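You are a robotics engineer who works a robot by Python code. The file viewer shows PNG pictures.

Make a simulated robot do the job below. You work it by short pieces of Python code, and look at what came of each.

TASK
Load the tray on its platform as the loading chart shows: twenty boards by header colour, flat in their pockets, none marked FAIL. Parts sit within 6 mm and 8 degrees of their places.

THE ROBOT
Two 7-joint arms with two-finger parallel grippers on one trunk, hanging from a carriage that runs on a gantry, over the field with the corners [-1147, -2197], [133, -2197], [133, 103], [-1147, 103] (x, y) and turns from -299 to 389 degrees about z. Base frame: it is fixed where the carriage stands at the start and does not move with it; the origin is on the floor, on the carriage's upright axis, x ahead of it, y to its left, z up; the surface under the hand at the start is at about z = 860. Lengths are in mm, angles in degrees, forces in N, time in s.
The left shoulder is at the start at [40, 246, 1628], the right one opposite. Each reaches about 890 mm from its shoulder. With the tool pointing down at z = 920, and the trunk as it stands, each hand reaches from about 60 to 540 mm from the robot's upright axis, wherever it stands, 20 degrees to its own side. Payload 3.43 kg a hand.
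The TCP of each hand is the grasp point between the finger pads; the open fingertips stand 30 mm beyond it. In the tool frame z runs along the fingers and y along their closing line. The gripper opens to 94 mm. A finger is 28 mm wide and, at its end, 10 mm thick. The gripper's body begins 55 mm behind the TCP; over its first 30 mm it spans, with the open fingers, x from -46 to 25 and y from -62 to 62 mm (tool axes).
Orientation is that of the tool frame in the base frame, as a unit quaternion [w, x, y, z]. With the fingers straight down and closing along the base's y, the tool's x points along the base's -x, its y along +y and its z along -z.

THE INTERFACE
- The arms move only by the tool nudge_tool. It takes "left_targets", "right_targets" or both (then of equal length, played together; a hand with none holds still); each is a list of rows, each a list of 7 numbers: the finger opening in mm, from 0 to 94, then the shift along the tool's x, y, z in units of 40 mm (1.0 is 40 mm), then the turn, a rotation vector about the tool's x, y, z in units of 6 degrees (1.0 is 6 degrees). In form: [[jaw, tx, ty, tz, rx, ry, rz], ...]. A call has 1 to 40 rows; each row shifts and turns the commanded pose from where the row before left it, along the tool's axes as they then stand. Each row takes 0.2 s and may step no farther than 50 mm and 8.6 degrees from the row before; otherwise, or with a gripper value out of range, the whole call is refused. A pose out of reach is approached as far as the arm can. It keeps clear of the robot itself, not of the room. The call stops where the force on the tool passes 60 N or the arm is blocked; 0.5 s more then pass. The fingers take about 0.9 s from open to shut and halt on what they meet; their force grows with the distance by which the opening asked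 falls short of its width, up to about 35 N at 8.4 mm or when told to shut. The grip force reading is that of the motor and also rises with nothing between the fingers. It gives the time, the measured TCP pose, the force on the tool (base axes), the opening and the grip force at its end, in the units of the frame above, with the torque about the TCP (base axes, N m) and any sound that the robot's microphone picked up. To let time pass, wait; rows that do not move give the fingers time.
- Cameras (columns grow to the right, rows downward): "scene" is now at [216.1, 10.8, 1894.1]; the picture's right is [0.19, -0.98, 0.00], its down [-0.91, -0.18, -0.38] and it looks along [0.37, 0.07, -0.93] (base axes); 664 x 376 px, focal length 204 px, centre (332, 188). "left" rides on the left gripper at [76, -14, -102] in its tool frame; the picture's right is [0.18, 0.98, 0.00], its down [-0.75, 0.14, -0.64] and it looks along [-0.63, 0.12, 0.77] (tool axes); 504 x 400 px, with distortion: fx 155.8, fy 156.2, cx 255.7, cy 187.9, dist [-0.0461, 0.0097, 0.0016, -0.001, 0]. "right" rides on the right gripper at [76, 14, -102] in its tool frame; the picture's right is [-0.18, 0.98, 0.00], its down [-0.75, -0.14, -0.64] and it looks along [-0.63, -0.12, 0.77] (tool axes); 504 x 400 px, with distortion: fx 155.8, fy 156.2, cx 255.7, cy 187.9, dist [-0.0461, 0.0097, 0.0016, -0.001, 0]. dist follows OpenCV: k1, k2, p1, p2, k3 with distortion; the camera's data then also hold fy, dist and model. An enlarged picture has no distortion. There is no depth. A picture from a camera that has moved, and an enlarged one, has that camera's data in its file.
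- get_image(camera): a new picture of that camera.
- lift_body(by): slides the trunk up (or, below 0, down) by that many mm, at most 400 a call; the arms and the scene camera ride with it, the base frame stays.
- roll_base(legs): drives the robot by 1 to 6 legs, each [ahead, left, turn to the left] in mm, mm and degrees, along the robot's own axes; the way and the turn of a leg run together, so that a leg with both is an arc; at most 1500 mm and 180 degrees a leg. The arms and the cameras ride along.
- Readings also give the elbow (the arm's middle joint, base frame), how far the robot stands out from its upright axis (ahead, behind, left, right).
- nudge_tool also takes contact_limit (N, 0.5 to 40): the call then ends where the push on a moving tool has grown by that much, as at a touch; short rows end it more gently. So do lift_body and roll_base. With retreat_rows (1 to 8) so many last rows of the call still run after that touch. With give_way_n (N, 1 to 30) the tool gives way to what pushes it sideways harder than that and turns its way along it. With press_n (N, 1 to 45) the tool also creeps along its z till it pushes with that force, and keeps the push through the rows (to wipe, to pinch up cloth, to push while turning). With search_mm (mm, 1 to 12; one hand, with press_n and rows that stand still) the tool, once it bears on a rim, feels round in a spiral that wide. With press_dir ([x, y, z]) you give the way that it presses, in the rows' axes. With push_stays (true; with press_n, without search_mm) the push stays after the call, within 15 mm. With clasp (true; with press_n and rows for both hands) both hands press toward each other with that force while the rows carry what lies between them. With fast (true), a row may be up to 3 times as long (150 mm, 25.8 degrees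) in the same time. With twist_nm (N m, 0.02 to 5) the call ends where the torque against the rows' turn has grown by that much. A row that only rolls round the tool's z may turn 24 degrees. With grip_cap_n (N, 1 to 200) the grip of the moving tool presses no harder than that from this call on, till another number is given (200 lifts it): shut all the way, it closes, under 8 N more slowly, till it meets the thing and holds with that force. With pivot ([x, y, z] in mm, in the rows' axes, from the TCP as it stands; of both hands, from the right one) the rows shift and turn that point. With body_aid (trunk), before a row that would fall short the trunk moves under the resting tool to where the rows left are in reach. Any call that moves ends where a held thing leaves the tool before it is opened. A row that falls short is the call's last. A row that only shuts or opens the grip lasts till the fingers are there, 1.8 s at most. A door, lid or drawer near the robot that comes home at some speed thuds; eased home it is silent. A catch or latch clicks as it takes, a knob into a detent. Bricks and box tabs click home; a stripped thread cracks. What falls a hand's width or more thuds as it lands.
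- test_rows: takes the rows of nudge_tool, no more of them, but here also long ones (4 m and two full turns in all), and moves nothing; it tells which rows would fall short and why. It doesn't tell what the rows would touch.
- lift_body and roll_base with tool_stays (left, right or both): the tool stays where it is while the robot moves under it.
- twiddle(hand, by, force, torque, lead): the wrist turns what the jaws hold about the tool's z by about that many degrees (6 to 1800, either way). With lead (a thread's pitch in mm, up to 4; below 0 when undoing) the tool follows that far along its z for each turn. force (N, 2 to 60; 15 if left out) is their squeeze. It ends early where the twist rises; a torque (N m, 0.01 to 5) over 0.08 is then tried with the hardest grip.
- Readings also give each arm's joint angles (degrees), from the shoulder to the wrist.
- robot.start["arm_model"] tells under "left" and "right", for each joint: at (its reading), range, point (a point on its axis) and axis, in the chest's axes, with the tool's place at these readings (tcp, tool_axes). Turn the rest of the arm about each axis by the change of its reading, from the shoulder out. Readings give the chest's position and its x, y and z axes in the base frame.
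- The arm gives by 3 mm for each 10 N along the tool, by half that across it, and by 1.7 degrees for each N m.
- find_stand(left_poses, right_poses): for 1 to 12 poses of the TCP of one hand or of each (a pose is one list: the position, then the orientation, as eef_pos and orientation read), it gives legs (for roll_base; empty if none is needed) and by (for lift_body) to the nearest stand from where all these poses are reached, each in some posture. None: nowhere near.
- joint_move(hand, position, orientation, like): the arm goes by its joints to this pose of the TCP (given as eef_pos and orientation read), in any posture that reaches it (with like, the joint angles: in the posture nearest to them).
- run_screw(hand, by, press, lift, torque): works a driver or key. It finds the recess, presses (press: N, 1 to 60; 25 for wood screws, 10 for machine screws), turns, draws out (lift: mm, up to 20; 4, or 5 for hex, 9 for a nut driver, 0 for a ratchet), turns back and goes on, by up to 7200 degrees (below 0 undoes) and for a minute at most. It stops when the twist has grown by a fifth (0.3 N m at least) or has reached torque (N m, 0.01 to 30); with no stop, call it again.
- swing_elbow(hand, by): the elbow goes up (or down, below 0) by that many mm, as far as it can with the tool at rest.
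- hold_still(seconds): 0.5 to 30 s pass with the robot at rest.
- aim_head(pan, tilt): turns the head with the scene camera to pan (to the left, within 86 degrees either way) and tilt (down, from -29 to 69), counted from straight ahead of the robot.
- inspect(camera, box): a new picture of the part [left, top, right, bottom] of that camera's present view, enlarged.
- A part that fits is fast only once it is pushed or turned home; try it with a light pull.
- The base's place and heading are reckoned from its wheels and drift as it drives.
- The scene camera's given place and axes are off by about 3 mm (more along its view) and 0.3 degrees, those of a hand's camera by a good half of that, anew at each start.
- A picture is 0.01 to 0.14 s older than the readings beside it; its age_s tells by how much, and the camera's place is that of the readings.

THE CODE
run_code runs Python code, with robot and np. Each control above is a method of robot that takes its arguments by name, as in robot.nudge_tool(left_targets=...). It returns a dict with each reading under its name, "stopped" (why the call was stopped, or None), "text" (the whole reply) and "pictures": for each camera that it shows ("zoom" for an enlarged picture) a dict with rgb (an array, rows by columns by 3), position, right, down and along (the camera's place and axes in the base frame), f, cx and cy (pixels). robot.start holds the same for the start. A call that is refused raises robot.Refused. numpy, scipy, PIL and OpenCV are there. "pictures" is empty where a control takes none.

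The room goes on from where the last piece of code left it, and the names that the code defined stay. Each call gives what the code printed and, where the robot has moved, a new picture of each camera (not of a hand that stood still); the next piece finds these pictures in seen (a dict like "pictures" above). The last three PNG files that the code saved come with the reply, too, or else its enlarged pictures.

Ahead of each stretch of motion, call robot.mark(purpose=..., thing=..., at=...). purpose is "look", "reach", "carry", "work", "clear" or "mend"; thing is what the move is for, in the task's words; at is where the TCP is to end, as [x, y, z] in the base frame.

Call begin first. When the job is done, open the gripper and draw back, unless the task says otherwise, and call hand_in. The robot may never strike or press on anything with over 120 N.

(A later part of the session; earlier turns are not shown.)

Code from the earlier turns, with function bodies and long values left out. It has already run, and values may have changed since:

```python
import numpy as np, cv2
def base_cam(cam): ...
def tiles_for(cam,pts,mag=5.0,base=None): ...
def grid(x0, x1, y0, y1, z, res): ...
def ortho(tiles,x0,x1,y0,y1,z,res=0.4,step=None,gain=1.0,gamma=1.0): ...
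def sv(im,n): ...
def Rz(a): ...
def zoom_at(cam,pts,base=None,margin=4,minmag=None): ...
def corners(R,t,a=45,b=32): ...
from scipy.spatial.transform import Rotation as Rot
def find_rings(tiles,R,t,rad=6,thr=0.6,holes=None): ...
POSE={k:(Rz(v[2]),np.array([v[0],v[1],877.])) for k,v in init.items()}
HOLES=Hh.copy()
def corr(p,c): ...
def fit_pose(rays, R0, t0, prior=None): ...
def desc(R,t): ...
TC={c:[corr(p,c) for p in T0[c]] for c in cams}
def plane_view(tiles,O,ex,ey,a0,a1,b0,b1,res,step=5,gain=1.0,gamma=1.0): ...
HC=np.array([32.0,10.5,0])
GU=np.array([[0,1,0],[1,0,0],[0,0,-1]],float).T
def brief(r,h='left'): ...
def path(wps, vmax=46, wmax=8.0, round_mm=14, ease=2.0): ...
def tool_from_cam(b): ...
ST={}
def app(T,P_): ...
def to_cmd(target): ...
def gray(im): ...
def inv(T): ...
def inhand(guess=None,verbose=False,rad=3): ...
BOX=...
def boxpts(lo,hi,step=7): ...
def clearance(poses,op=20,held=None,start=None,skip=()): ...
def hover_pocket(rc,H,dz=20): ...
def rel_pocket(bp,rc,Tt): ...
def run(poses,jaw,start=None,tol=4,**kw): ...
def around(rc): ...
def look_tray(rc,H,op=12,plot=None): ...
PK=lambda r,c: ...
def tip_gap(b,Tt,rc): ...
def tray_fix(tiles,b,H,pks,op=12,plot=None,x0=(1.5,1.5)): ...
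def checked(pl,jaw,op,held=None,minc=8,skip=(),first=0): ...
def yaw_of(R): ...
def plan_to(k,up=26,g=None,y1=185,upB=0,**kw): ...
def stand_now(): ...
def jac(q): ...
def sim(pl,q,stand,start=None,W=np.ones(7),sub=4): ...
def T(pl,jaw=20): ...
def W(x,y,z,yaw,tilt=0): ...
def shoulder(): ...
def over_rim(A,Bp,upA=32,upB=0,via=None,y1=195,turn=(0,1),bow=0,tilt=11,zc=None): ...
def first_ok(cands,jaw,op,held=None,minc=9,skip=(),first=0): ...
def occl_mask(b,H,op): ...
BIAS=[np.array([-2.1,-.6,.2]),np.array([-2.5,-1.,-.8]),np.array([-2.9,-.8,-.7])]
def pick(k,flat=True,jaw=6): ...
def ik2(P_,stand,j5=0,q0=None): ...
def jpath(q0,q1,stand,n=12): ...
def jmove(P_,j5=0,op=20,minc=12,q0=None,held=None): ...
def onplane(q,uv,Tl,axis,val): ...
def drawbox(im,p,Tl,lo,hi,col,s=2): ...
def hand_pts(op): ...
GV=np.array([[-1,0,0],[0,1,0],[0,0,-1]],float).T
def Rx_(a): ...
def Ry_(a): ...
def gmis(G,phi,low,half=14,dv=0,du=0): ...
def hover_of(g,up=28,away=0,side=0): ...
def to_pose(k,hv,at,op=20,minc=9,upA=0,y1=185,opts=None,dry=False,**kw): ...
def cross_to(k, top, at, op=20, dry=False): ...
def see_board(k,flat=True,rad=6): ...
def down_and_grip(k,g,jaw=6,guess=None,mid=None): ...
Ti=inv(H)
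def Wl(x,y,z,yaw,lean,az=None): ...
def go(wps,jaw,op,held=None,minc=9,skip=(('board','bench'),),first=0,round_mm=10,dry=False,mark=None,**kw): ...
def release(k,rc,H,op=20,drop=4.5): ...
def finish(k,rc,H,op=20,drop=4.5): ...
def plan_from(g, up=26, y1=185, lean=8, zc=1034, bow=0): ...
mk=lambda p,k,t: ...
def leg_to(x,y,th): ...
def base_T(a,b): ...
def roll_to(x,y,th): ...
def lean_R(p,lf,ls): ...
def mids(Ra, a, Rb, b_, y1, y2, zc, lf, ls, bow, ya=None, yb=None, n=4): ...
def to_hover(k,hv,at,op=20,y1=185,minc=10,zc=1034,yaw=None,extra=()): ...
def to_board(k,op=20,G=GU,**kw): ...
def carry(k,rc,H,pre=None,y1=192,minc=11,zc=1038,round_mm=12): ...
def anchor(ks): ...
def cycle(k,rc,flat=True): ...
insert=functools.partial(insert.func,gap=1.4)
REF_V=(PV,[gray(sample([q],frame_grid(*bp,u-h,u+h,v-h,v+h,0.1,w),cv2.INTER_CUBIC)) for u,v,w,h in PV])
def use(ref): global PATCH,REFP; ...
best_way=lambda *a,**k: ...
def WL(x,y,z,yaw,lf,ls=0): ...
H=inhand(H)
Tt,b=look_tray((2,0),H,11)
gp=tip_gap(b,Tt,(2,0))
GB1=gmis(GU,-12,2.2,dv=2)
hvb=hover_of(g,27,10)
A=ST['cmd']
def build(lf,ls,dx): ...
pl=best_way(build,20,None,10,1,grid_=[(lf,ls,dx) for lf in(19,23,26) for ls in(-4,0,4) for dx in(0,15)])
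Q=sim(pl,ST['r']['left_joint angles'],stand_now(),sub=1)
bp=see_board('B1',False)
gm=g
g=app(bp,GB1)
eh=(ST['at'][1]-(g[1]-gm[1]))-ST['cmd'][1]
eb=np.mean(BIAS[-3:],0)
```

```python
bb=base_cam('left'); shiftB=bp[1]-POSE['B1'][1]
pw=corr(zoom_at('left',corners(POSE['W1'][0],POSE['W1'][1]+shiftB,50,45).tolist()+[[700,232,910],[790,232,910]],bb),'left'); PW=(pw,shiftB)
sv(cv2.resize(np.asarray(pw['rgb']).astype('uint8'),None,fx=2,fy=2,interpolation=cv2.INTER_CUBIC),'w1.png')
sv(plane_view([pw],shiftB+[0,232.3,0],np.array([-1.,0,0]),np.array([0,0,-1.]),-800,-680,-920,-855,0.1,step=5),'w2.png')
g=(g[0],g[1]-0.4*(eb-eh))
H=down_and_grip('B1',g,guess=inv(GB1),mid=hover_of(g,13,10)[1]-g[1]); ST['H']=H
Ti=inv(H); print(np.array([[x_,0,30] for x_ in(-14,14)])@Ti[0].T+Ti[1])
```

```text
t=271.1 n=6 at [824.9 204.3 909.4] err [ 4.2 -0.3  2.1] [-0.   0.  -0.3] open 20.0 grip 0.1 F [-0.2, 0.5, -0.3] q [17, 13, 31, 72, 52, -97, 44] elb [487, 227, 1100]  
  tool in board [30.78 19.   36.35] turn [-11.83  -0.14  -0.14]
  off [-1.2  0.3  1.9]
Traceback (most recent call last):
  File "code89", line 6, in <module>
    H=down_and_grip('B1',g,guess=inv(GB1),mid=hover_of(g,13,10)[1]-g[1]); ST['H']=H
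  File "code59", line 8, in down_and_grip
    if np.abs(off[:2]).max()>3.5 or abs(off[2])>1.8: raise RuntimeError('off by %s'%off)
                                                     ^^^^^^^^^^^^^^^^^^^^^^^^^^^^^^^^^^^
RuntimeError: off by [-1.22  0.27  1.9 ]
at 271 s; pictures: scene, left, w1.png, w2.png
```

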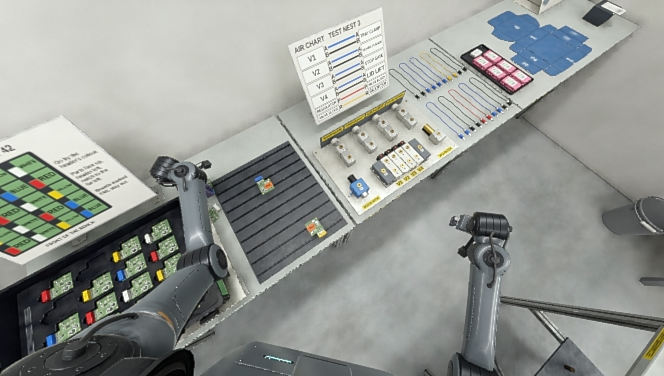

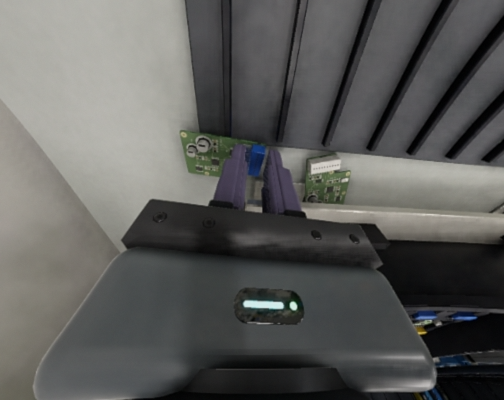

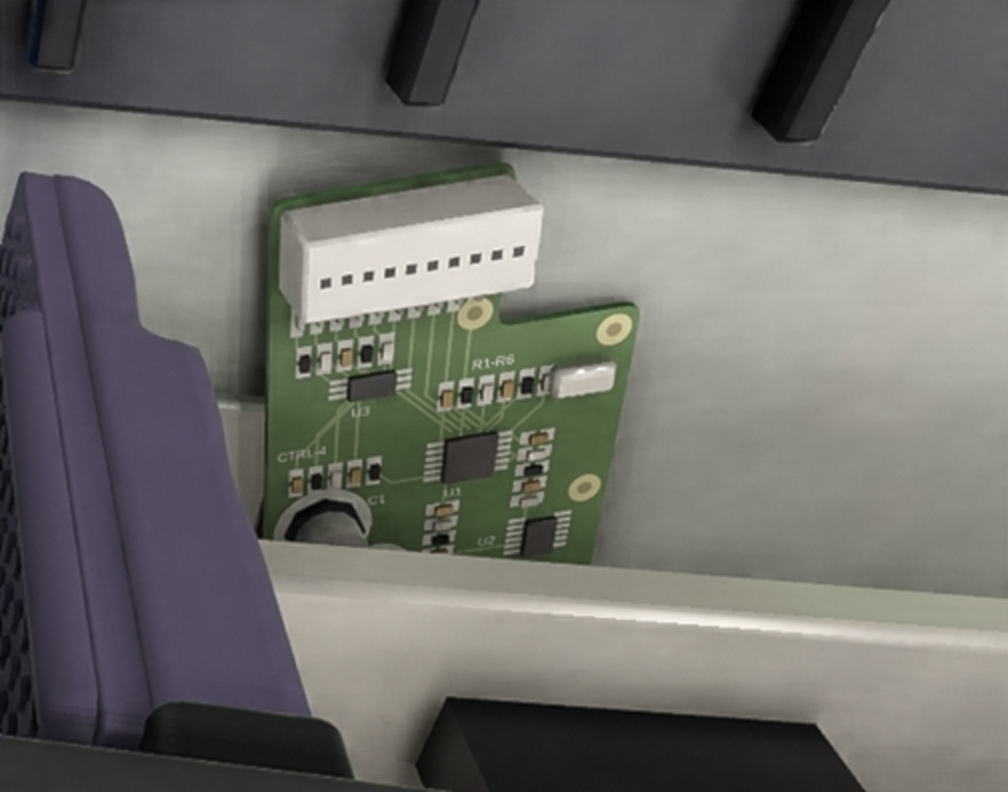

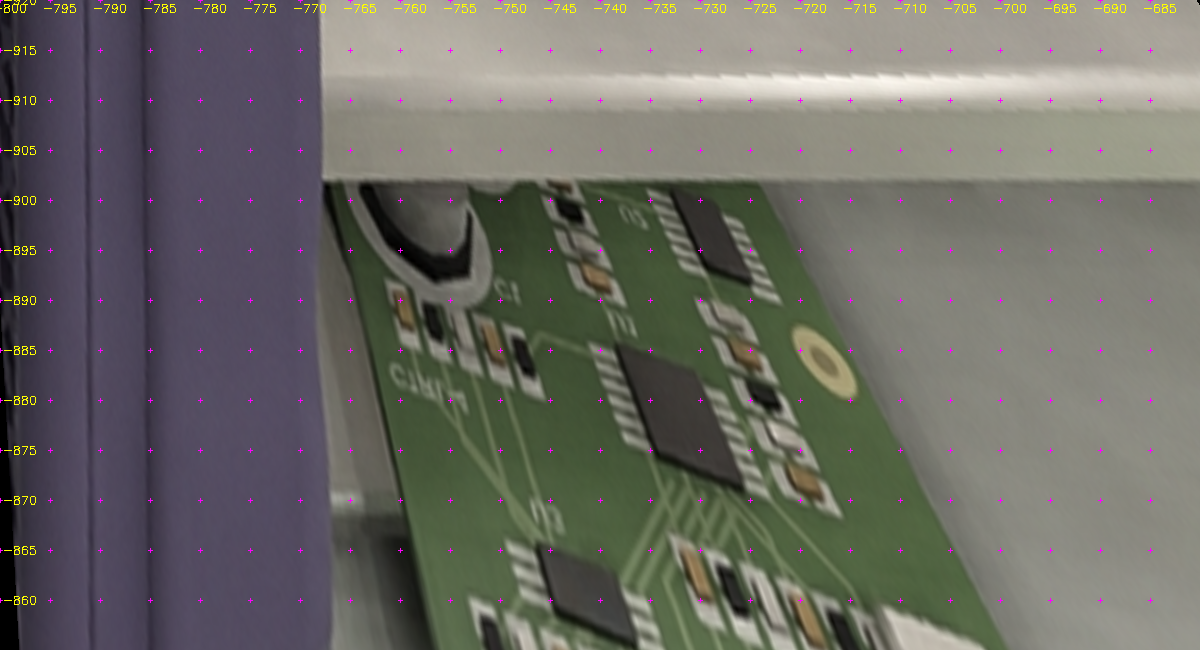

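```python
BOX['plat']=([380,232.3,899],[830,880,912]); BOX['clampN']=([465,247,906],[522,262,936]); BOX['clampF']=([688,247,906],[745,262,936])
A=ST['cmd']; p1=(A[0],A[1]+[-0.6,0,-1.7]); robot.mark(**mk('reach','B1',p1[1])); r=run([p1,p1],[20,6],tol=8); ST['op']=6
H=inhand(ST['Hb'],rad=4); ST['H']=H
Ti=inv(H); print(np.array([[x_,0,30] for x_ in(-14,14)])@Ti[0].T+Ti[1])
A=ST['cmd']; hv=hover_pocket((0,1),H,18)
def build(lf,ls,dx):
    return [(A[0],A[1]+[0,-5,28]),WL(812,188,985,76,lf*.45,ls*.4),WL(785+dx,200,1050,55,lf,ls),WL(768+dx,380,1052,24,lf,ls),WL(738+dx,560,1040,5,lf*.7,ls*.7),hv]
pl=best_way(build,11,H,7,jaw=6,grid_=[(lf,ls,dx) for lf in(23,26) for ls in(-4,0,4) for dx in(0,10)])
Q=sim(pl,ST['r']['left_joint angles'],stand_now(),sub=1); print(np.round(Q[::2])); print(clearance(pl,11,H,A,skip=[('board','bench'),('finger','bench'),('board','tray')]))
```

```text
t=272.6 n=2 at [823.7 205.6 907.4] err [3.6 1.  1.8] [ 0.1  0.  -0.2] open 11.2 grip 20.6 F [-0.2, -0.4, 0.2] q [17, 13, 31, 72, 51, -96, 44] elb [488, 223, 1101]  
  tool in board [31.92 17.99 34.27] turn [-11.81  -0.2    0.42]
[[32.14 -1.86  7.77]
 [31.95 25.55  2.03]]
  way (26, -4, 0) 18 (9.0, ('body', 'rimF')) J2 5 J6 -103 J5 17..55 
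[[  17.   14.   29.   75.   53.  -99.   45.]
 [  10.   15.   23.   91.   55. -102.   45.]
 [   4.   13.   24.  106.   53.  -99.   36.]
 [   0.    9.   30.  116.   49.  -97.   21.]
 [  -2.    7.   41.  118.   43.  -98.    2.]
 [  -0.    5.   55.  117.   37.  -97.  -20.]
 [   1.    9.   68.  111.   30. -100.  -37.]
 [   1.   15.   78.  102.   24. -100.  -50.]
 [   5.   23.   91.   85.   18.  -99.  -63.]]
[(9.0, ('body', 'rimF')), (9.0, ('body', 'rimR')), (9.3, ('finger', 'plat'))]
at 273 s; pictures: scene, left, 1403_zoom.png
```

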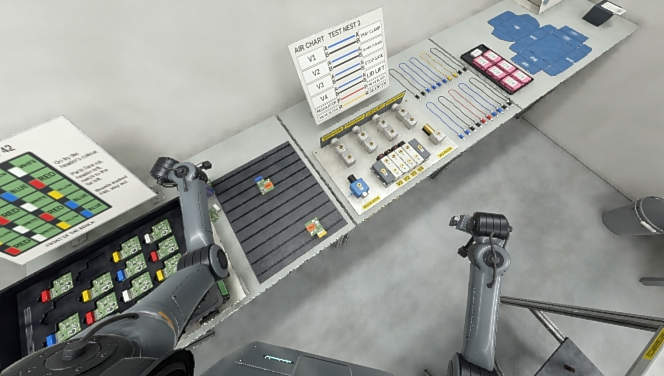

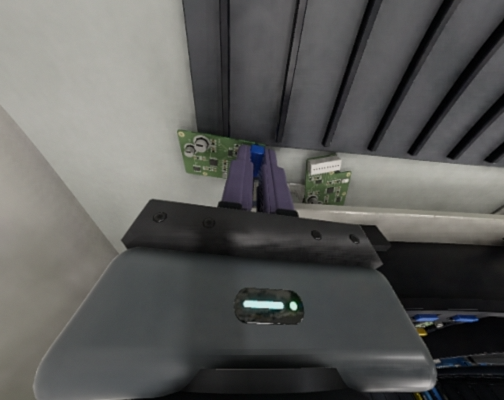

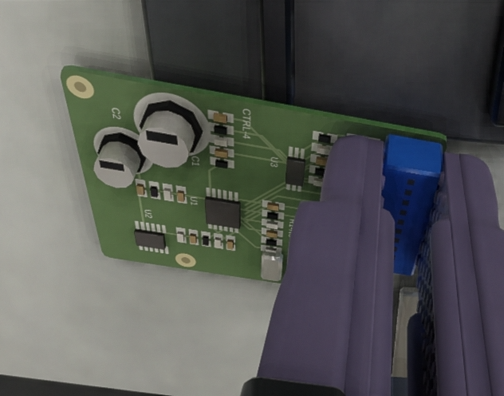

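```python
robot.mark(**mk('carry','B1',hv[1]-[0,0,16])); r=run(pl,6,tol=8)
H=insert('B1',(0,1),H,gap=1.1); ST['H']=H; finish('B1',(0,1),H,drop=6.3)
```

```text
t=276.6 n=18 at [730.1 630.8 996.1] err [ 3.6 -0.9  2.3] [ 0.2 -0.3 -0.2] open 11.2 grip 20.4 F [-0.3, 0.4, -0.7] q [5, 25, 92, 81, 16, -98, -63] elb [473, 355, 1109]  
  tool in board [31.92 18.08 34.16] turn [-11.9   -0.11   0.35]
  tray 43 edges [ 3.37  2.86 -0.62 -0.17] score 1.51 
t=278.0 n=5 at [728.  635.4 978.5] err [1.7 0.2 2. ] [ 0.1 -0.3  0. ] open 11.2 grip 20.5 F [-0.6, -0.1, 0.0] q [5, 25, 93, 78, 15, -96, -64] elb [473, 349, 1108]  
  tool in board [31.92 18.09 34.18] turn [-11.89  -0.11   0.35]
  tray 42 edges [ 2.56  4.19 -0.82 -0.13] score 1.42 ('alt', array([ 2.4,  2.6, -0.4, -0.2]), 1.27)
  board in pocket (0, 1) du -0.3 dv 0.9, top 0.9 under the tray face, turn [-0.   0.1  0.2]
  tips over the tray 1.0
t=278.8 n=1 at [728.2 635.5 978.6] err [1.8 0.3 2.1] [ 0.1 -0.3  0. ] open 20.2 grip 0.0 F [0.7, 0.7, 0.8] q [5, 25, 93, 78, 15, -96, -64] elb [473, 349, 1108]  
  tool in board [32.05 17.98 40.92] turn [-11.89   0.04   0.16]
  tray 44 edges [ 2.47  4.24 -0.83 -0.12] score 1.40 ('alt', array([ 2.4,  6.2, -0.7, -0.1]), 1.22)
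  board in pocket (0, 1) du -0.2 dv 0.7, top 7.5 under the tray face, turn [-0.  -0.1  0.4]
at 279 s; pictures: scene, left, placed_B1.png
```

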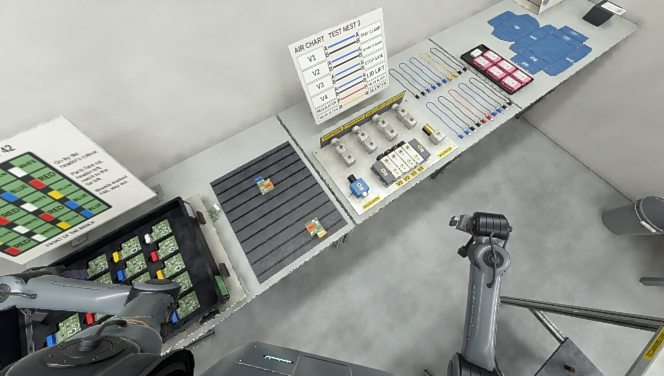

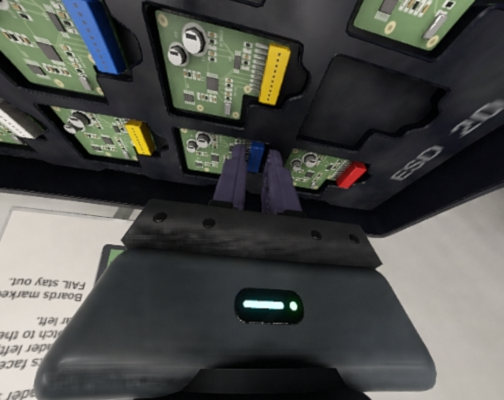

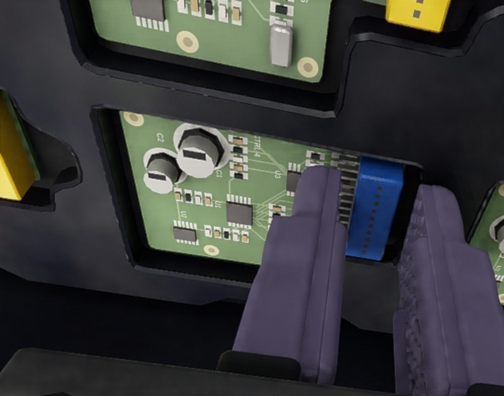

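```python
use(REF_V)
def gv(phi,w,du):
    R=GV@Ry_(phi); tipc=np.array([32+du,10.8,w]); return R,tipc-R[:,2]*30
for i,x_ in enumerate(np.arange(425.5,860,46.9)): BOX['rib%d'%i]=([x_-3,-188,862],[x_+3,188,875.7])
BOX['mat']=([400,-194,860],[872,192,864.2])
for phi in(4,6,8):
    for du in(3,5):
        G_=gv(phi,3.8,du); g=app(POSE['W1'],G_); hp=hand_pts(39); out={}
        for nm,P_ in hp.items():
            X=P_@g[0].T+g[1]
            for bn,(lo,hi) in BOX.items():
                d=np.maximum(np.array(lo)-X,X-np.array(hi)); dd=np.where((d<0).all(1),d.max(1),np.linalg.norm(np.maximum(d,0),axis=1)).min()
                if dd<16: out[nm+'-'+bn]=round(float(dd),1)
        print(phi,du,out)
# where are the ribs really?
sv(ortho(TC['right']+[],690,860,120,240,875.7,0.2,10),'a.png'); print([ (k,v[0][0]+3) for k,v in BOX.items() if k.startswith('rib')])
```

```text
4 3 {'finger-plat': 8.6, 'finger-bench': 5.4, 'finger-rib6': 12.0, 'finger-rib7': 15.7, 'finger-mat': 2.7, 'cam-rimR': 8.6}
4 5 {'finger-plat': 10.5, 'finger-bench': 5.4, 'finger-rib6': 11.9, 'finger-rib7': 15.7, 'finger-mat': 2.7, 'cam-rimR': 8.8}
6 3 {'finger-plat': 9.5, 'finger-bench': 4.9, 'finger-rib6': 11.7, 'finger-rib7': 15.6, 'finger-mat': 2.2, 'cam-rimR': 11.9}
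6 5 {'finger-plat': 11.5, 'finger-bench': 4.9, 'finger-rib6': 11.8, 'finger-rib7': 15.7, 'finger-mat': 2.2, 'cam-rimR': 11.9}
8 3 {'finger-plat': 10.3, 'finger-bench': 4.4, 'finger-rib6': 11.5, 'finger-rib7': 15.5, 'finger-mat': 1.7, 'cam-rimR': 14.7}
8 5 {'finger-plat': 12.1, 'finger-bench': 4.4, 'finger-rib6': 11.7, 'finger-rib7': 15.6, 'finger-mat': 1.7, 'cam-rimR': 14.9}
[('rib0', np.float64(425.5)), ('rib1', np.float64(472.4)), ('rib2', np.float64(519.3)), ('rib3', np.float64(566.1999999999999)), ('rib4', np.float64(613.0999999999999)), ('rib5', np.float64(659.9999999999999)), ('rib6', np.float64(706.8999999999999)), ('rib7', np.float64(753.7999999999998)), ('rib8', np.float64(800.6999999999998)), ('rib9', np.float64(847.5999999999998))]
at 279 s; pictures: a.png
```

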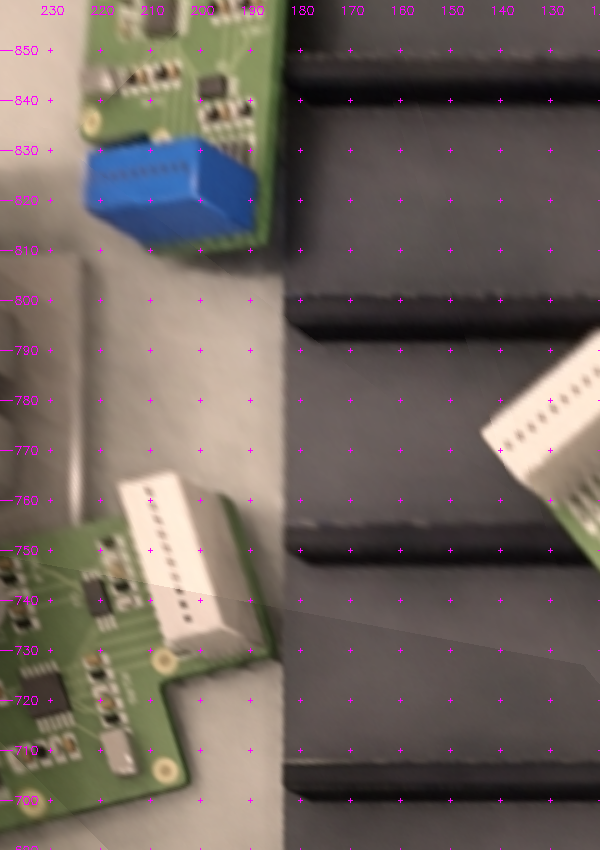

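```python
GW1=gv(6,3.8,4); g=app(POSE['W1'],GW1); hvw=hover_of(g,27,-8); A=ST['cmd']; print(g[1],hvw[1],yaw_of(g[0]))
def build(lf,ls,dx):
    return [(A[0],A[1]+[0,0,20]),WL(735+dx,580,1030,-8,lf*.7,ls*.7),WL(755+dx,390,1034,-38,lf,ls),WL(750+dx/2,200,1032,-66,lf*.85,ls),WL(745,186,980,-74,lf*.4,ls*.4),hvw]
jaw=lambda n:np.interp(np.arange(n),[2,5],[20,39])
pl=best_way(build,39,None,10,1,jaw=jaw,grid_=[(lf,ls,dx) for lf in(19,23,26) for ls in(-4,0,4) for dx in(0,15,30)])
Q=sim(pl,ST['r']['left_joint angles'],stand_now(),sub=1); print(np.round(Q[::3])); print(clearance(pl[1:],39))
robot.mark(**mk('reach','W1',g[1])); r=run(pl,jaw(len(pl)),tol=8); ST['op']=39
def see_W1(guess):
    b=base_cam('left'); ST['at']=tool_from_cam(b); q=corr(zoom_at('left',corners(*guess,50,36),b,margin=2),'left'); ST['q']=q
    R,t=guess
    for rad in(5,2):
        o=find_rings([q],R,t,rad=rad,thr=0.7); o={i:v for i,v in o.items() if (R@HOLES[i]+t)[1]<235}
        R,t,e=fit_pose([(i,q['position'],v['X']) for i,v in o.items()],R,t,prior=np.array([.01,.01,.03,.5,.5,.1]))
    print('  holes',{i:round(v['s'],2) for i,v in o.items()},desc(R,t),round(e,3)); return R,t
bp=see_W1((POSE['W1'][0],POSE['W1'][1]+[3,0,-1]))
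im=cv2.resize(np.asarray(ST['q']['rgb']).astype('uint8'),None,fx=2,fy=2,interpolation=cv2.INTER_CUBIC); drawbox(im,ST['q'],bp,[26,-4.7,0],[38,26.3,10],(255,0,0)); sv(im,'a.png')
```

```text
[748.15 197.51 899.89] [747.64 190.75 926.02] -75.99889053692398
  way (26, 0, 0) 16 (12.3, ('finger', 'rimR')) J2 -1 J6 -101 J5 0..17 
[[   5.   25.   93.   81.   16.  -98.  -64.]
 [  -0.   12.   77.  104.   16.  -97.  -60.]
 [  -1.    2.   63.  117.   11.  -93.  -63.]
 [  -4.   -1.   47.  122.    7.  -95.  -62.]
 [  -1.    0.   36.  114.    2. -100.  -64.]
 [  -0.    8.   28.   99.    0. -101.  -60.]]
[(12.3, ('finger', 'rimR')), (17.6, ('finger', 'plat')), (21.2, ('finger', 'rib6'))]
t=282.3 n=16 at [748.  191.6 925.2] err [ 0.3  0.8 -0.8] [ 0.3 -0.3 -0.2] open 39.4 grip 0.0 F [0.6, -0.3, -1.1] q [0, 8, 27, 98, 2, -100, -60] elb [393, 279, 1071]  
  holes {2: 0.92, 3: 0.78} t [733.5 235.  863.5] yaw -76.8 pitch(header down) -0.2 roll 4.6 0.001
at 282 s; pictures: scene, left, a.png
```

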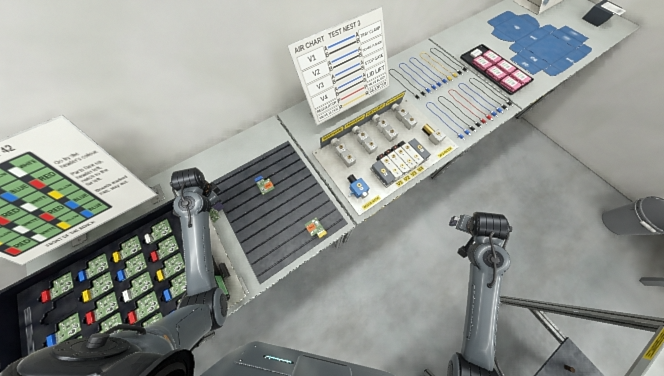

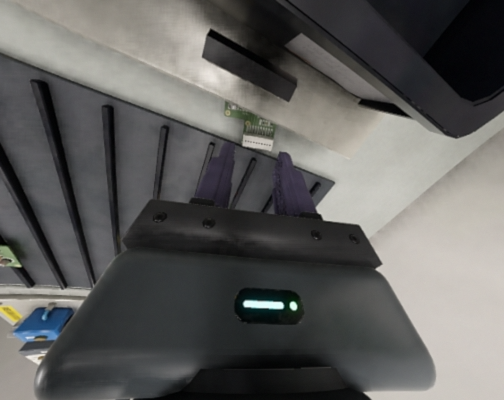

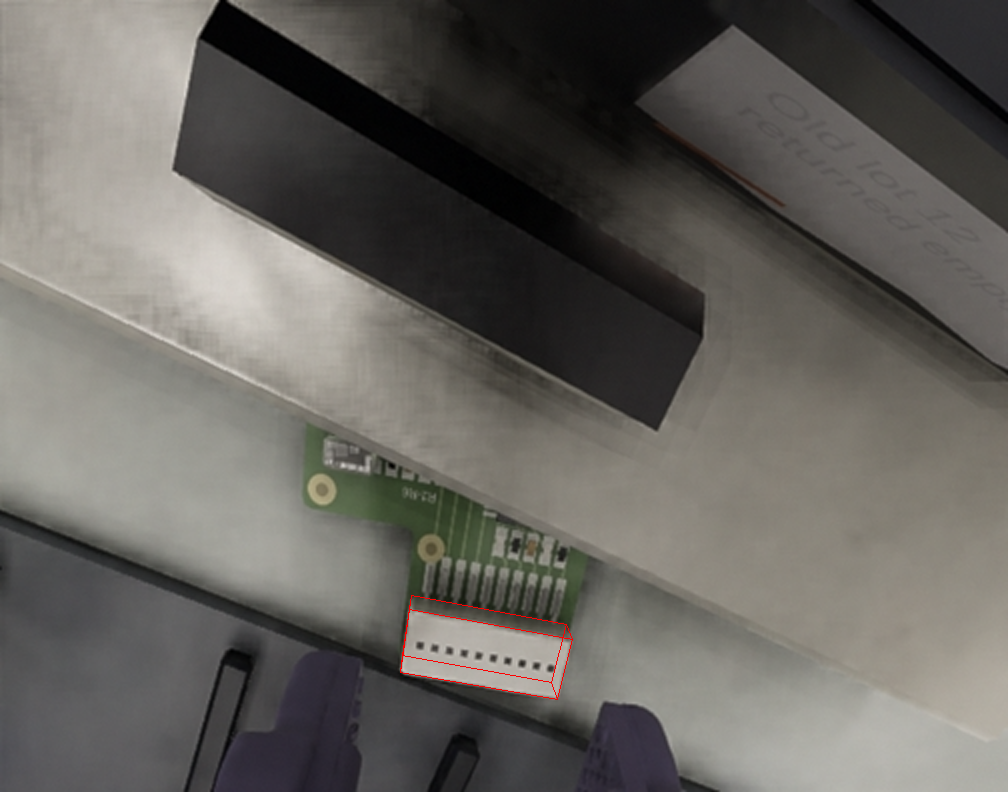

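```python
g=app(bp,GW1); g=(g[0],g[1]+[-0.5,-0.2,0.2]); gc=to_cmd(g); mid=hover_of(g,13,-8)[1]-g[1]
robot.mark(**mk('reach','W1',g[1]))
r=run(path([ST['cmd'],(gc[0],gc[1]+mid),gc],vmax=9,round_mm=3),39,contact_limit=5,tol=8)
bp2=see_W1(bp); Hb=app(inv(ST['at']),bp2); off=inv(Hb)[1]-GW1[1]; print('off',off)
im=cv2.resize(np.asarray(ST['q']['rgb']).astype('uint8'),None,fx=2,fy=2,interpolation=cv2.INTER_CUBIC); drawbox(im,ST['q'],bp2,[26,-4.7,0],[38,26.3,10],(255,0,0)); sv(im,'a.png')
if not r['stopped'] and np.abs(off[:2]).max()<3 and -2<off[2]<1.2:
    r=run([ST['cmd']],24,tol=8); ST['op']=24
    bp3=see_W1(bp2); H=app(inv(ST['at']),bp3); print(inv(H)[1])
    im=cv2.resize(np.asarray(ST['q']['rgb']).astype('uint8'),None,fx=2,fy=2,interpolation=cv2.INTER_CUBIC); drawbox(im,ST['q'],bp3,[26,-4.7,0],[38,26.3,10],(255,0,0)); sv(im,'b.png')
```

```text
t=284.0 n=6 at [750.9 197.1 900.3] err [ 1.5 -0.7  1.3] [ 0.  -0.3  0. ] open 39.4 grip 0.2 F [0.8, -0.5, -0.2] q [0, 8, 29, 94, 1, -96, -62] elb [395, 274, 1069]  
  holes {2: 0.92, 3: 0.77} t [732.7 234.  863.6] yaw -76.9 pitch(header down) -0.2 roll 4.6 0.001
off [1.1  1.4  2.08]
at 284 s; pictures: scene, left, a.png
```

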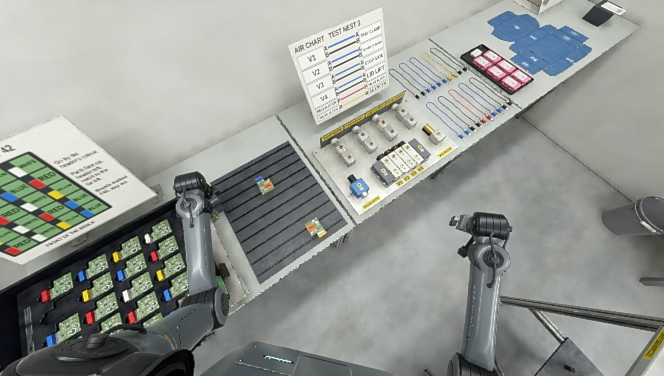

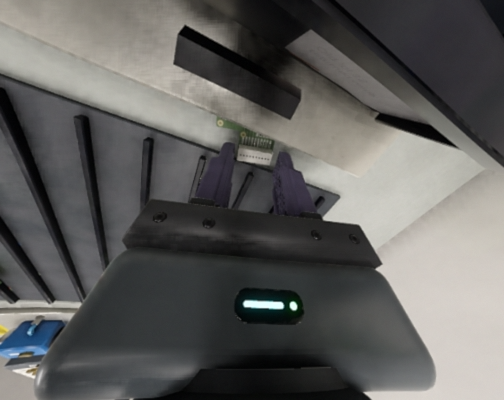

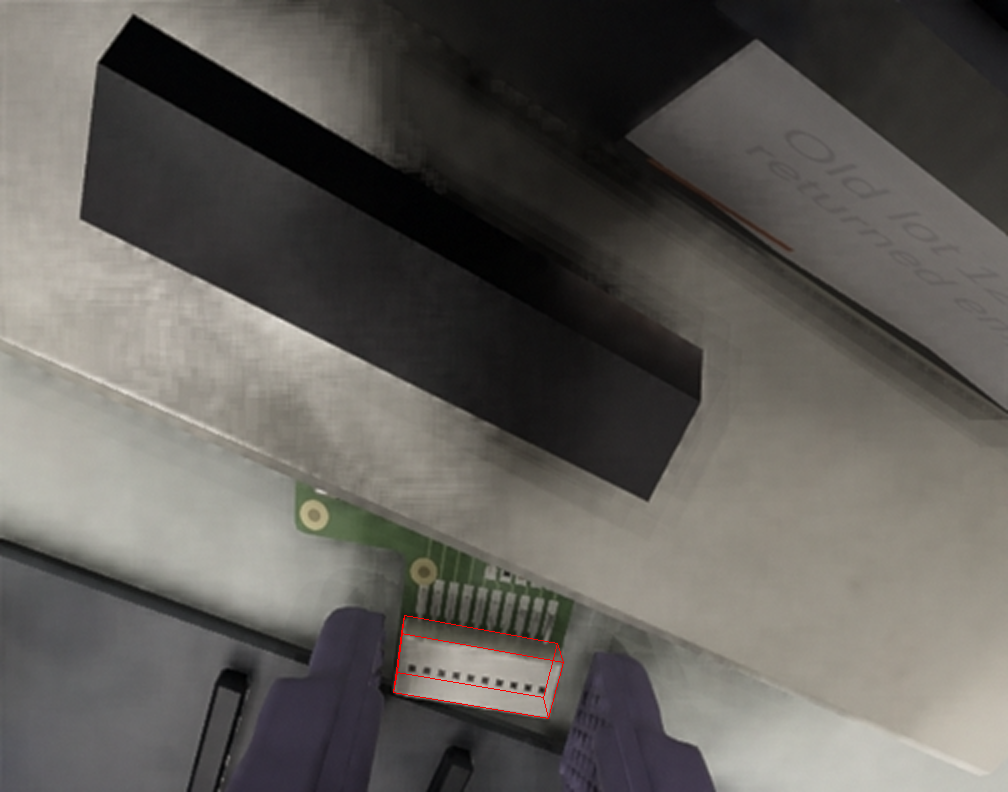

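```python
A=ST['cmd']; p1=(A[0],A[1]+[-1.1,0,-1.8]); r=run([p1,p1],[39,24],tol=8); ST['op']=24
bp3=see_W1(bp2); H=app(inv(ST['at']),bp3); ST['H']=H; print(inv(H)[1]-GW1[1])
im=cv2.resize(np.asarray(ST['q']['rgb']).astype('uint8'),None,fx=2,fy=2,interpolation=cv2.INTER_CUBIC); drawbox(im,ST['q'],bp3,[26,-4.7,0],[38,26.3,10],(255,0,0)); sv(im,'b.png')
# true tool pose in the model frame, to plan from
A=ST['cmd']; tr=app(POSE['W1'],inv(H)); print('true-cmd',tr[1]-A[1]); dcmd=A[1]-tr[1]
BPTS=np.vstack([boxpts([-39,-27,-1.6],[14,27,0]),boxpts([14,-6,-1.6],[39,27,0]),boxpts([26,-5,0],[38,26,10]),boxpts([-35,3,0],[-12,24,11])])
def board_at(dx,dy,z,yaw,pitch=0):
    R=Rz(yaw)@Ry_(pitch); hc=POSE['W1'][0]@HC+POSE['W1'][1]+[dx,dy,0]; hc[2]=z; return app((R,hc-R@HC),inv(H))
w=[board_at(0,-1,874,-76.5,-1),board_at(0,-5,884.5,-76.5,-2),board_at(0,-62,886,-76.5,-2),board_at(0,-72,905,-76.5,-2)]
ple=path([tr]+w,vmax=14,wmax=3,round_mm=3)
for P_ in ple:
    X=BPTS@app(P_,H)[0].T+app(P_,H)[1]; u=X[X[:,1]>231]; o=X[X[:,1]<190]
    print(np.round(P_[1],1),'top under platform',round(u[:,2].max(),1) if len(u) else None,'lowest over ribs',round(o[:,2].min(),1) if len(o) else None)
print(clearance(ple,30,H,skip=[('board','bench'),('board','mat'),('finger','mat'),('finger','bench')]))
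```

```text
t=285.4 n=2 at [750.2 196.6 899.3] err [ 1.9 -1.2  2. ] [ 0.1 -0.3  0. ] open 29.8 grip 20.7 F [0.1, 0.1, -0.4] q [0, 8, 28, 94, 1, -96, -62] elb [392, 275, 1068]  
  holes {2: 0.93, 3: 0.78} t [733.1 233.7 864.2] yaw -76.7 pitch(header down) -0.2 roll 4.6 0.0
[1.01 0.08 0.59]
true-cmd [ 0.08 -1.26  3.2 ]
[748.8 196.5 901.7] top under platform 879.1 lowest over ribs None
[750.  196.6 905.5] top under platform 882.0 lowest over ribs None
[750.8 194.2 915.6] top under platform 890.8 lowest over ribs None
[750.8 182.3 919.3] top under platform 894.2 lowest over ribs 883.1
[750.8 169.  919.6] top under platform 894.1 lowest over ribs 882.9
[750.8 155.6 920. ] top under platform 883.0 lowest over ribs 882.7
[750.8 142.3 920.3] top under platform None lowest over ribs 882.6
[750.8 132.4 927.7] top under platform None lowest over ribs 889.7
[750.8 127.8 936.5] top under platform None lowest over ribs 898.2
[750.8 126.2 939.5] top under platform None lowest over ribs 901.2
[(4.7, ('board', 'plat')), (5.9, ('board', 'rib7')), (6.9, ('board', 'rib6'))]
at 285 s; pictures: scene, left, b.png
```

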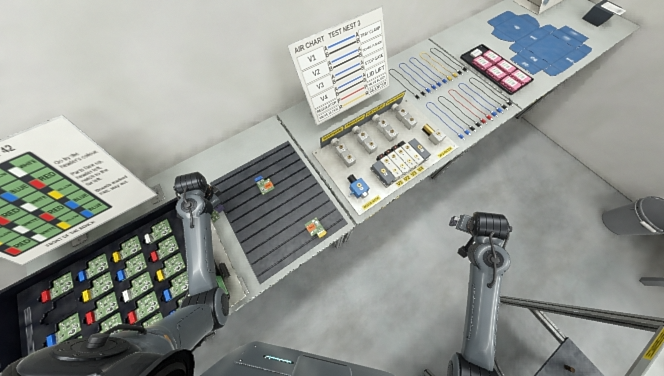

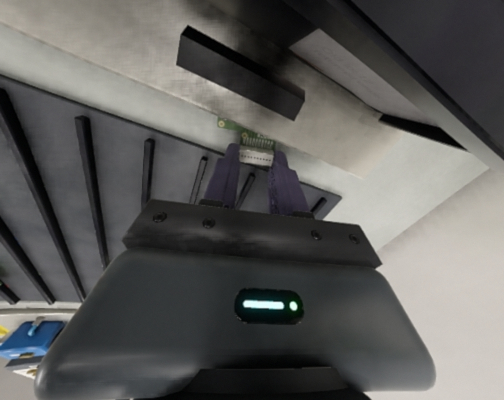

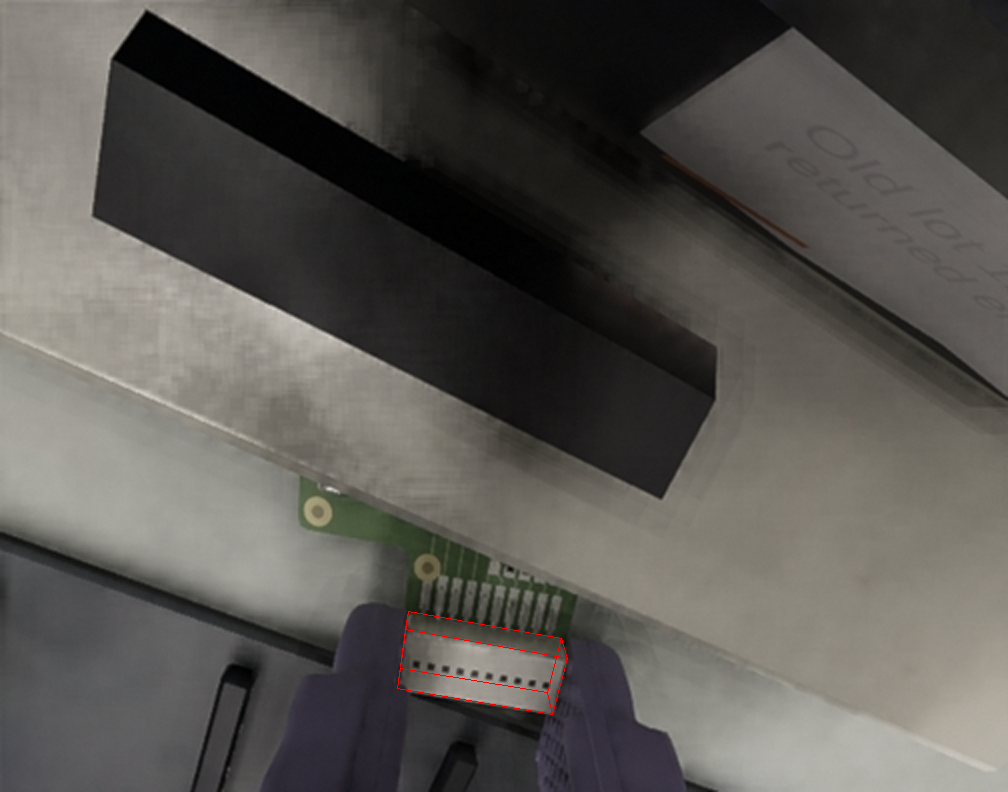

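```python
dR=A[0]@tr[0].T
plc=[(dR@R_,t_+dcmd) for R_,t_ in ple]; print(T(plc,24))
hv=hover_pocket((1,0),H,19); robot.mark(**mk('carry','W1',hv[1]-[0,0,18]))
r=run(plc,24,contact_limit=4,tol=8)
H2=inhand(H,verbose=True,rad=4); Ti=inv(H2); print(np.degrees(Rot.from_matrix(Ti[0]@GW1[0].T).as_rotvec()),np.array([[x_,0,30] for x_ in(-14,14)])@Ti[0].T+Ti[1])
sv(np.asarray(ST['q']['rgb']).astype('uint8'),'a.png')
```

```text
OK
t=289.9 n=10 at [751.5 127.2 938. ] err [ 0.8 -0.3  1.7] [ 0.3 -0.2  0.1] open 29.8 grip 21.3 F [-0.5, 1.0, 0.3] q [6, 7, 24, 94, 2, -105, -58] elb [420, 240, 1075]  
  patches [1.0, 0.99, 0.96, 0.91, 0.98, 0.94, 0.98, 0.96, 0.98, 0.88, 0.99] rms 0.032
  tool in board [40.22 10.76 33.83] turn [ 3.85  4.53 89.51]
[-0.46 -0.66 -0.4 ] [[51.37 10.44  2.66]
 [23.49 10.65  5.26]]
at 290 s; pictures: scene, left, a.png
```

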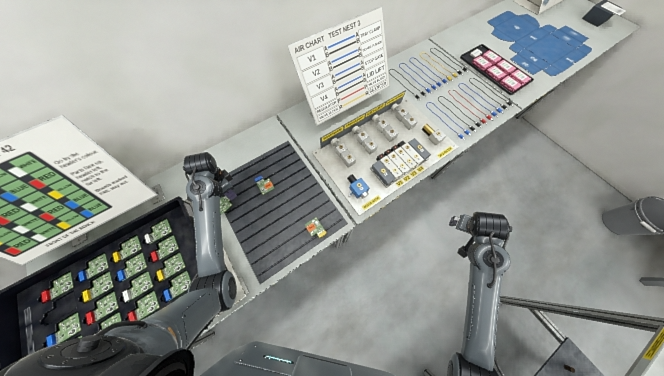

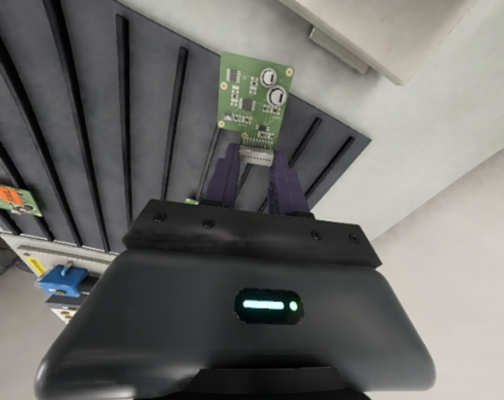

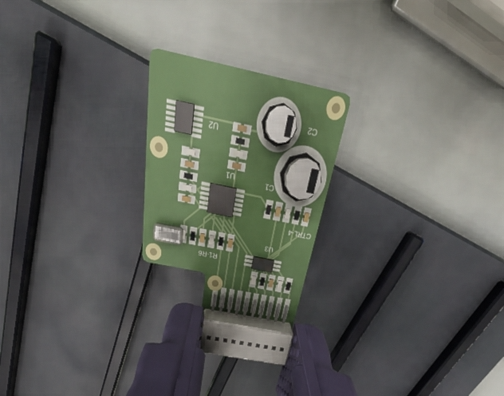

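```python
H=H2; A=ST['cmd']; hv=hover_pocket((1,0),H,19)
def build(lf,ls,dx):
    return [WL(755,128,990,-62,lf*.55,ls*.5),WL(765+dx,185,1036+lf,-35,lf,ls),WL(765+dx,380,1036+lf,15,lf,ls),WL(730+dx/2,560,1030+lf*.7,55,lf*.75,ls*.7),WL(680,700,1030,82,lf*.35,0),hv]
pl=best_way(build,30,H,11,jaw=24,grid_=[(lf,ls,dx) for lf in(23,26,29) for ls in(-4,0,4) for dx in(0,20)])
Q=sim(pl,ST['r']['left_joint angles'],stand_now(),sub=1); print(np.round(Q[::3])); print(clearance(pl,30,H,A,skip=[('board','tray')]))
robot.mark(**mk('carry','W1',hv[1]-[0,0,17])); r=run(pl,24,tol=8)
def place_pose(rc,H,Tt,gap=0.6):
    R,t=app(Tt,PK(*rc)); ztop=app(Tt,(np.eye(3),np.array([*PK(*rc)[1][:2],946.])))[1][2]
    Rg,tg=app((R,t),inv(H))
    low=min((Rg@np.array([x_,y_,30.])+tg)[2] for x_ in(-14,14) for y_ in(-26,26))
    return Rg,tg+[0,0,max(ztop+gap-low,ztop-9+1.6+0.3-t[2])]
H=insert('W1',(1,0),H,gap=1.3); ST['H']=H; finish('W1',(1,0),H,op=38,drop=6)
```

```text
Traceback (most recent call last):
  File "code97", line 4, in <module>
    pl=best_way(build,30,H,11,jaw=24,grid_=[(lf,ls,dx) for lf in(23,26,29) for ls in(-4,0,4) for dx in(0,20)])
  File "code81", line 3, in <lambda>
    best_way=lambda *a,**k:_bw(*a,**{**k,'grid_':k.get('grid_') or GRID})
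                           ~~~^^^^^^^^^^^^^^^^^^^^^^^^^^^^^^^^^^^^^^^^^^^
  File "code68", line 18, in best_way
    raise RuntimeError('no way %s'%why)
RuntimeError: no way [((23, 0, 0), (7.0, ('board', 'rimR'))), ((23, 4, 0), (5.7, ('board', 'rimR'))), ((23, -4, 0), (8.6, ('board', 'rimR'))), ((23, 0, 20), (7.0, ('board', 'rimR'))), ((23, 4, 20), (5.7, ('board', 'rimR'))), ((23, -4, 20), (8.7, ('board', 'rimR'))), ((26, 0, 0), (7.0, ('board', 'rimR'))), ((26, 4, 0), (5.7, ('board', 'rimR'))), ((26, 0, 20), (7.0, ('board', 'rimR'))), ((26, 4, 20), (5.7, ('board', 'rimR'))), ((26, -4, 0), (8.7, ('board', 'rimR'))), ((26, -4, 20), (8.7, ('board', 'rimR')))]
at 290 s; pictures: none, as the robot has not moved
```

```python
def build(lf,ls,dx):
    return [WL(755,125,995,-62,lf*.55,ls*.5),WL(765+dx,175,1048+lf,-35,lf,ls),WL(765+dx,380,1046+lf,15,lf,ls),WL(730+dx/2,560,1030+lf*.7,55,lf*.8,ls*.7),WL(680,700,1028,82,lf*.35,0),hv]
pl=best_way(build,30,H,11,jaw=24,grid_=[(lf,ls,dx) for lf in(23,26,29) for ls in(-4,0,4) for dx in(0,20)])
Q=sim(pl,ST['r']['left_joint angles'],stand_now(),sub=1); print(np.round(Q[::3])); print(clearance(pl,30,H,A,skip=[('board','tray')]))
robot.mark(**mk('carry','W1',hv[1]-[0,0,17])); r=run(pl,24,tol=8)
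def place_pose(rc,H,Tt,gap=0.6):
    R,t=app(Tt,PK(*rc)); ztop=app(Tt,(np.eye(3),np.array([*PK(*rc)[1][:2],946.])))[1][2]
    Rg,tg=app((R,t),inv(H))
    low=min((Rg@np.array([x_,y_,30.])+tg)[2] for x_ in(-14,14) for y_ in(-26,26))
    return Rg,tg+[0,0,max(ztop+gap-low,ztop-9+1.6+0.3-t[2])]
H=insert('W1',(1,0),H,gap=1.3); ST['H']=H; finish('W1',(1,0),H,op=38,drop=6)
```

```text
way (26, 4, 0) 25 (13.0, ('board', 'tray')) J2 5 J6 -105 J5 3..43 [((23, 0, 0), 'row 9 at [ 765.  231. 1070.] yaw -22: the arm would meet the robot short by 11.0 mm and 3.0 degrees'), ((23, 4, 0), 'row 8 at [ 765.  199. 1071.] yaw -31: the arm would meet the robot short by 27.0 mm and 8.0 degrees'), ((23, -4, 0), 'row 11 at [ 765.  296. 1070.] yaw -5: the arm would meet the robot short by 18.0 mm and 4.0 degrees'), ((23, 0, 20), 'row 10 at [ 785.  264. 1070.] yaw -14: the arm would meet the robot short by 11.0 mm and 3.0 degrees'), ((23, 4, 20), 'row 8 at [ 785.  199. 1071.] yaw -31: the arm would meet the robot short by 9.0 mm and 3.0 degrees'), ((23, -4, 20), 'row 12 at [ 785.  329. 1069.] yaw 2: the arm would meet the robot short by 29.0 mm and 7.0 degrees')]
[[   6.    7.   24.   96.    3. -105.  -58.]
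 [   1.    6.   24.  111.    9.  -99.  -47.]
 [  -4.   11.   24.  121.   17.  -99.  -30.]
 [  -9.   12.   33.  124.   24.  -99.  -20.]
 [ -11.   13.   45.  121.   31.  -99.  -13.]
 [ -11.   14.   58.  114.   37. -100.   -9.]
 [  -9.   19.   72.  101.   41. -101.   -5.]
 [  -9.   30.   88.   78.   43. -103.   -2.]
 [ -10.   44.  100.   50.   38. -101.   -0.]]
[(16.6, ('board', 'rimR')), (17.1, ('finger', 'tray')), (23.2, ('board', 'rib6'))]
t=295.3 n=25 at [669.3 744.9 997.5] err [ 5.  -0.6  3. ] [0.3 0.1 0.1] open 29.8 grip 20.3 F [0.2, 0.1, 0.7] q [-9, 44, 99, 49, 36, -100, 1] elb [484, 460, 1185]  
  tool in board [40.22 10.78 33.8 ] turn [ 3.83  4.6  89.5 ]
  tray 33 edges [ 5.56  4.56 -0.37 -0.18] score 1.47 ('alt', array([ 5.6,  6.2, -0.4, -0.1]), 1.28)
t=296.8 n=5 at [668.5 749.8 977.4] err [ 3.4 -1.1  2.1] [ 0.3 -0.1 -0. ] open 29.8 grip 20.5 F [-0.1, -1.0, -0.5] q [-8, 45, 102, 44, 33, -96, 1] elb [492, 463, 1189]  
  tool in board [40.23 10.76 33.81] turn [ 3.86  4.6  89.51]
  tray 38 edges [ 4.32  4.06 -0.9  -0.03] score 1.68 ('alt', array([ 4.2,  2.3, -1.4, -0. ]), 1.51)
  board in pocket (1, 0) du 0.1 dv 0.2, top 1.5 under the tray face, turn [-0.2 -0.  -0.3]
  tips over the tray 1.0
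t=297.8 n=1 at [668.  750.2 979.6] err [ 3.  -0.8  4.3] [ 0.3 -0.1 -0. ] open 37.9 grip 0.1 F [-0.5, -0.1, -0.9] q [-8, 45, 102, 44, 33, -96, 1] elb [494, 462, 1194]  
  tool in board [39.65 12.17 40.3 ] turn [ 3.21  5.3  89.36]
  tray 38 edges [ 3.58  4.21  0.26 -0.06] score 1.71 ('alt', array([ 3.6,  2.4,  0.2, -0.1]), 1.53)
  board in pocket (1, 0) du 1.0 dv -0.9, top 7.2 under the tray face, turn [ 0.6 -0.1 -0.2]
at 298 s; pictures: scene, left, placed_W1.png
```

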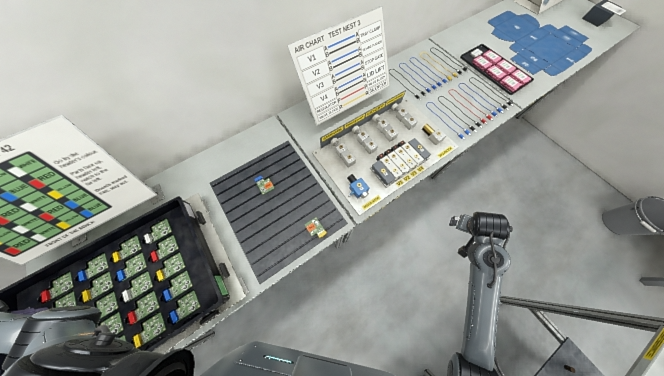

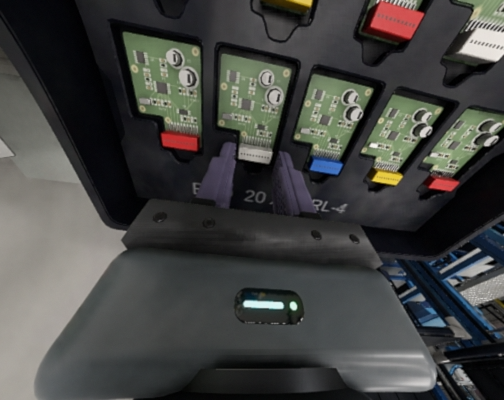

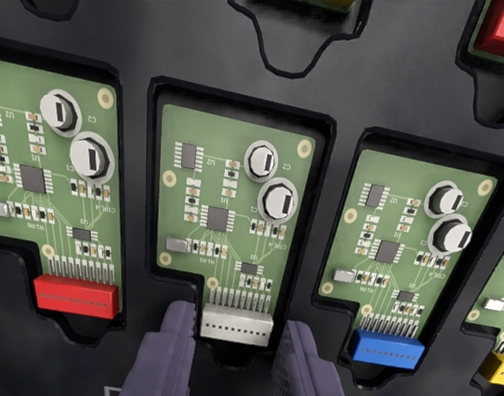

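```python
A=ST['cmd']; robot.mark(purpose='clear',thing='loaded tray',at=[float(v) for v in A[1]+[0,0,220]])
r=robot.lift_body(by=220); ST['r']=r; ST['cmd']=(A[0],A[1]+[0,0,220]); brief(r)
FIN=[]
b=base_cam('left'); FIN.append(([corr(p,'left') for p in tiles_for('left',grid(420,790,330,760,940,10).reshape(-1,3),4,b)],b))
def build(lf,ls,dx): return [WL(735+dx,520,1185,62,lf,ls),WL(745+dx,260,1165,30,lf,ls),WL(670,20,1140,0,4,0)]
jaw=lambda n:np.interp(np.arange(n),[0,8],[38,94])
pl=best_way(build,94,None,20,jaw=jaw,grid_=[(lf,ls,dx) for lf in(8,12,16) for ls in(-4,0,4) for dx in(0,20)],round_mm=60)
robot.mark(purpose='clear',thing='loaded tray',at=[670,20,1140]); r=run(pl,jaw(len(pl)),tol=10)
```

```text
t=300.8 left [ 667.  751. 1197.] ypr [88.99  5.43 -0.78] open 37.9 grip 0.1 F [0.8, 0.1, 1.1] q [-8.5, 45.9, 102.6, 44.4, 33.4, -95.7, 2.0] elbow [494.9, 460.5, 1411.8] stopped None
  way (16, 0, 20) 19 (47.6, ('finger', 'chart')) J2 2 J6 -99 J5 35..41 
t=305.1 n=19 at [ 672.5   18.6 1140.7] err [ 2.5 -1.4  0.7] [ 0.1 -0.2  0. ] open 94.0 grip 0.0 F [0.4, 0.3, -0.3] q [1, 5, 1, 100, 30, -99, 14] elb [380, 244, 1286]
at 305 s; pictures: scene, right, left, 1516_zoom.png, 1517_zoom.png, 1518_zoom.png
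```

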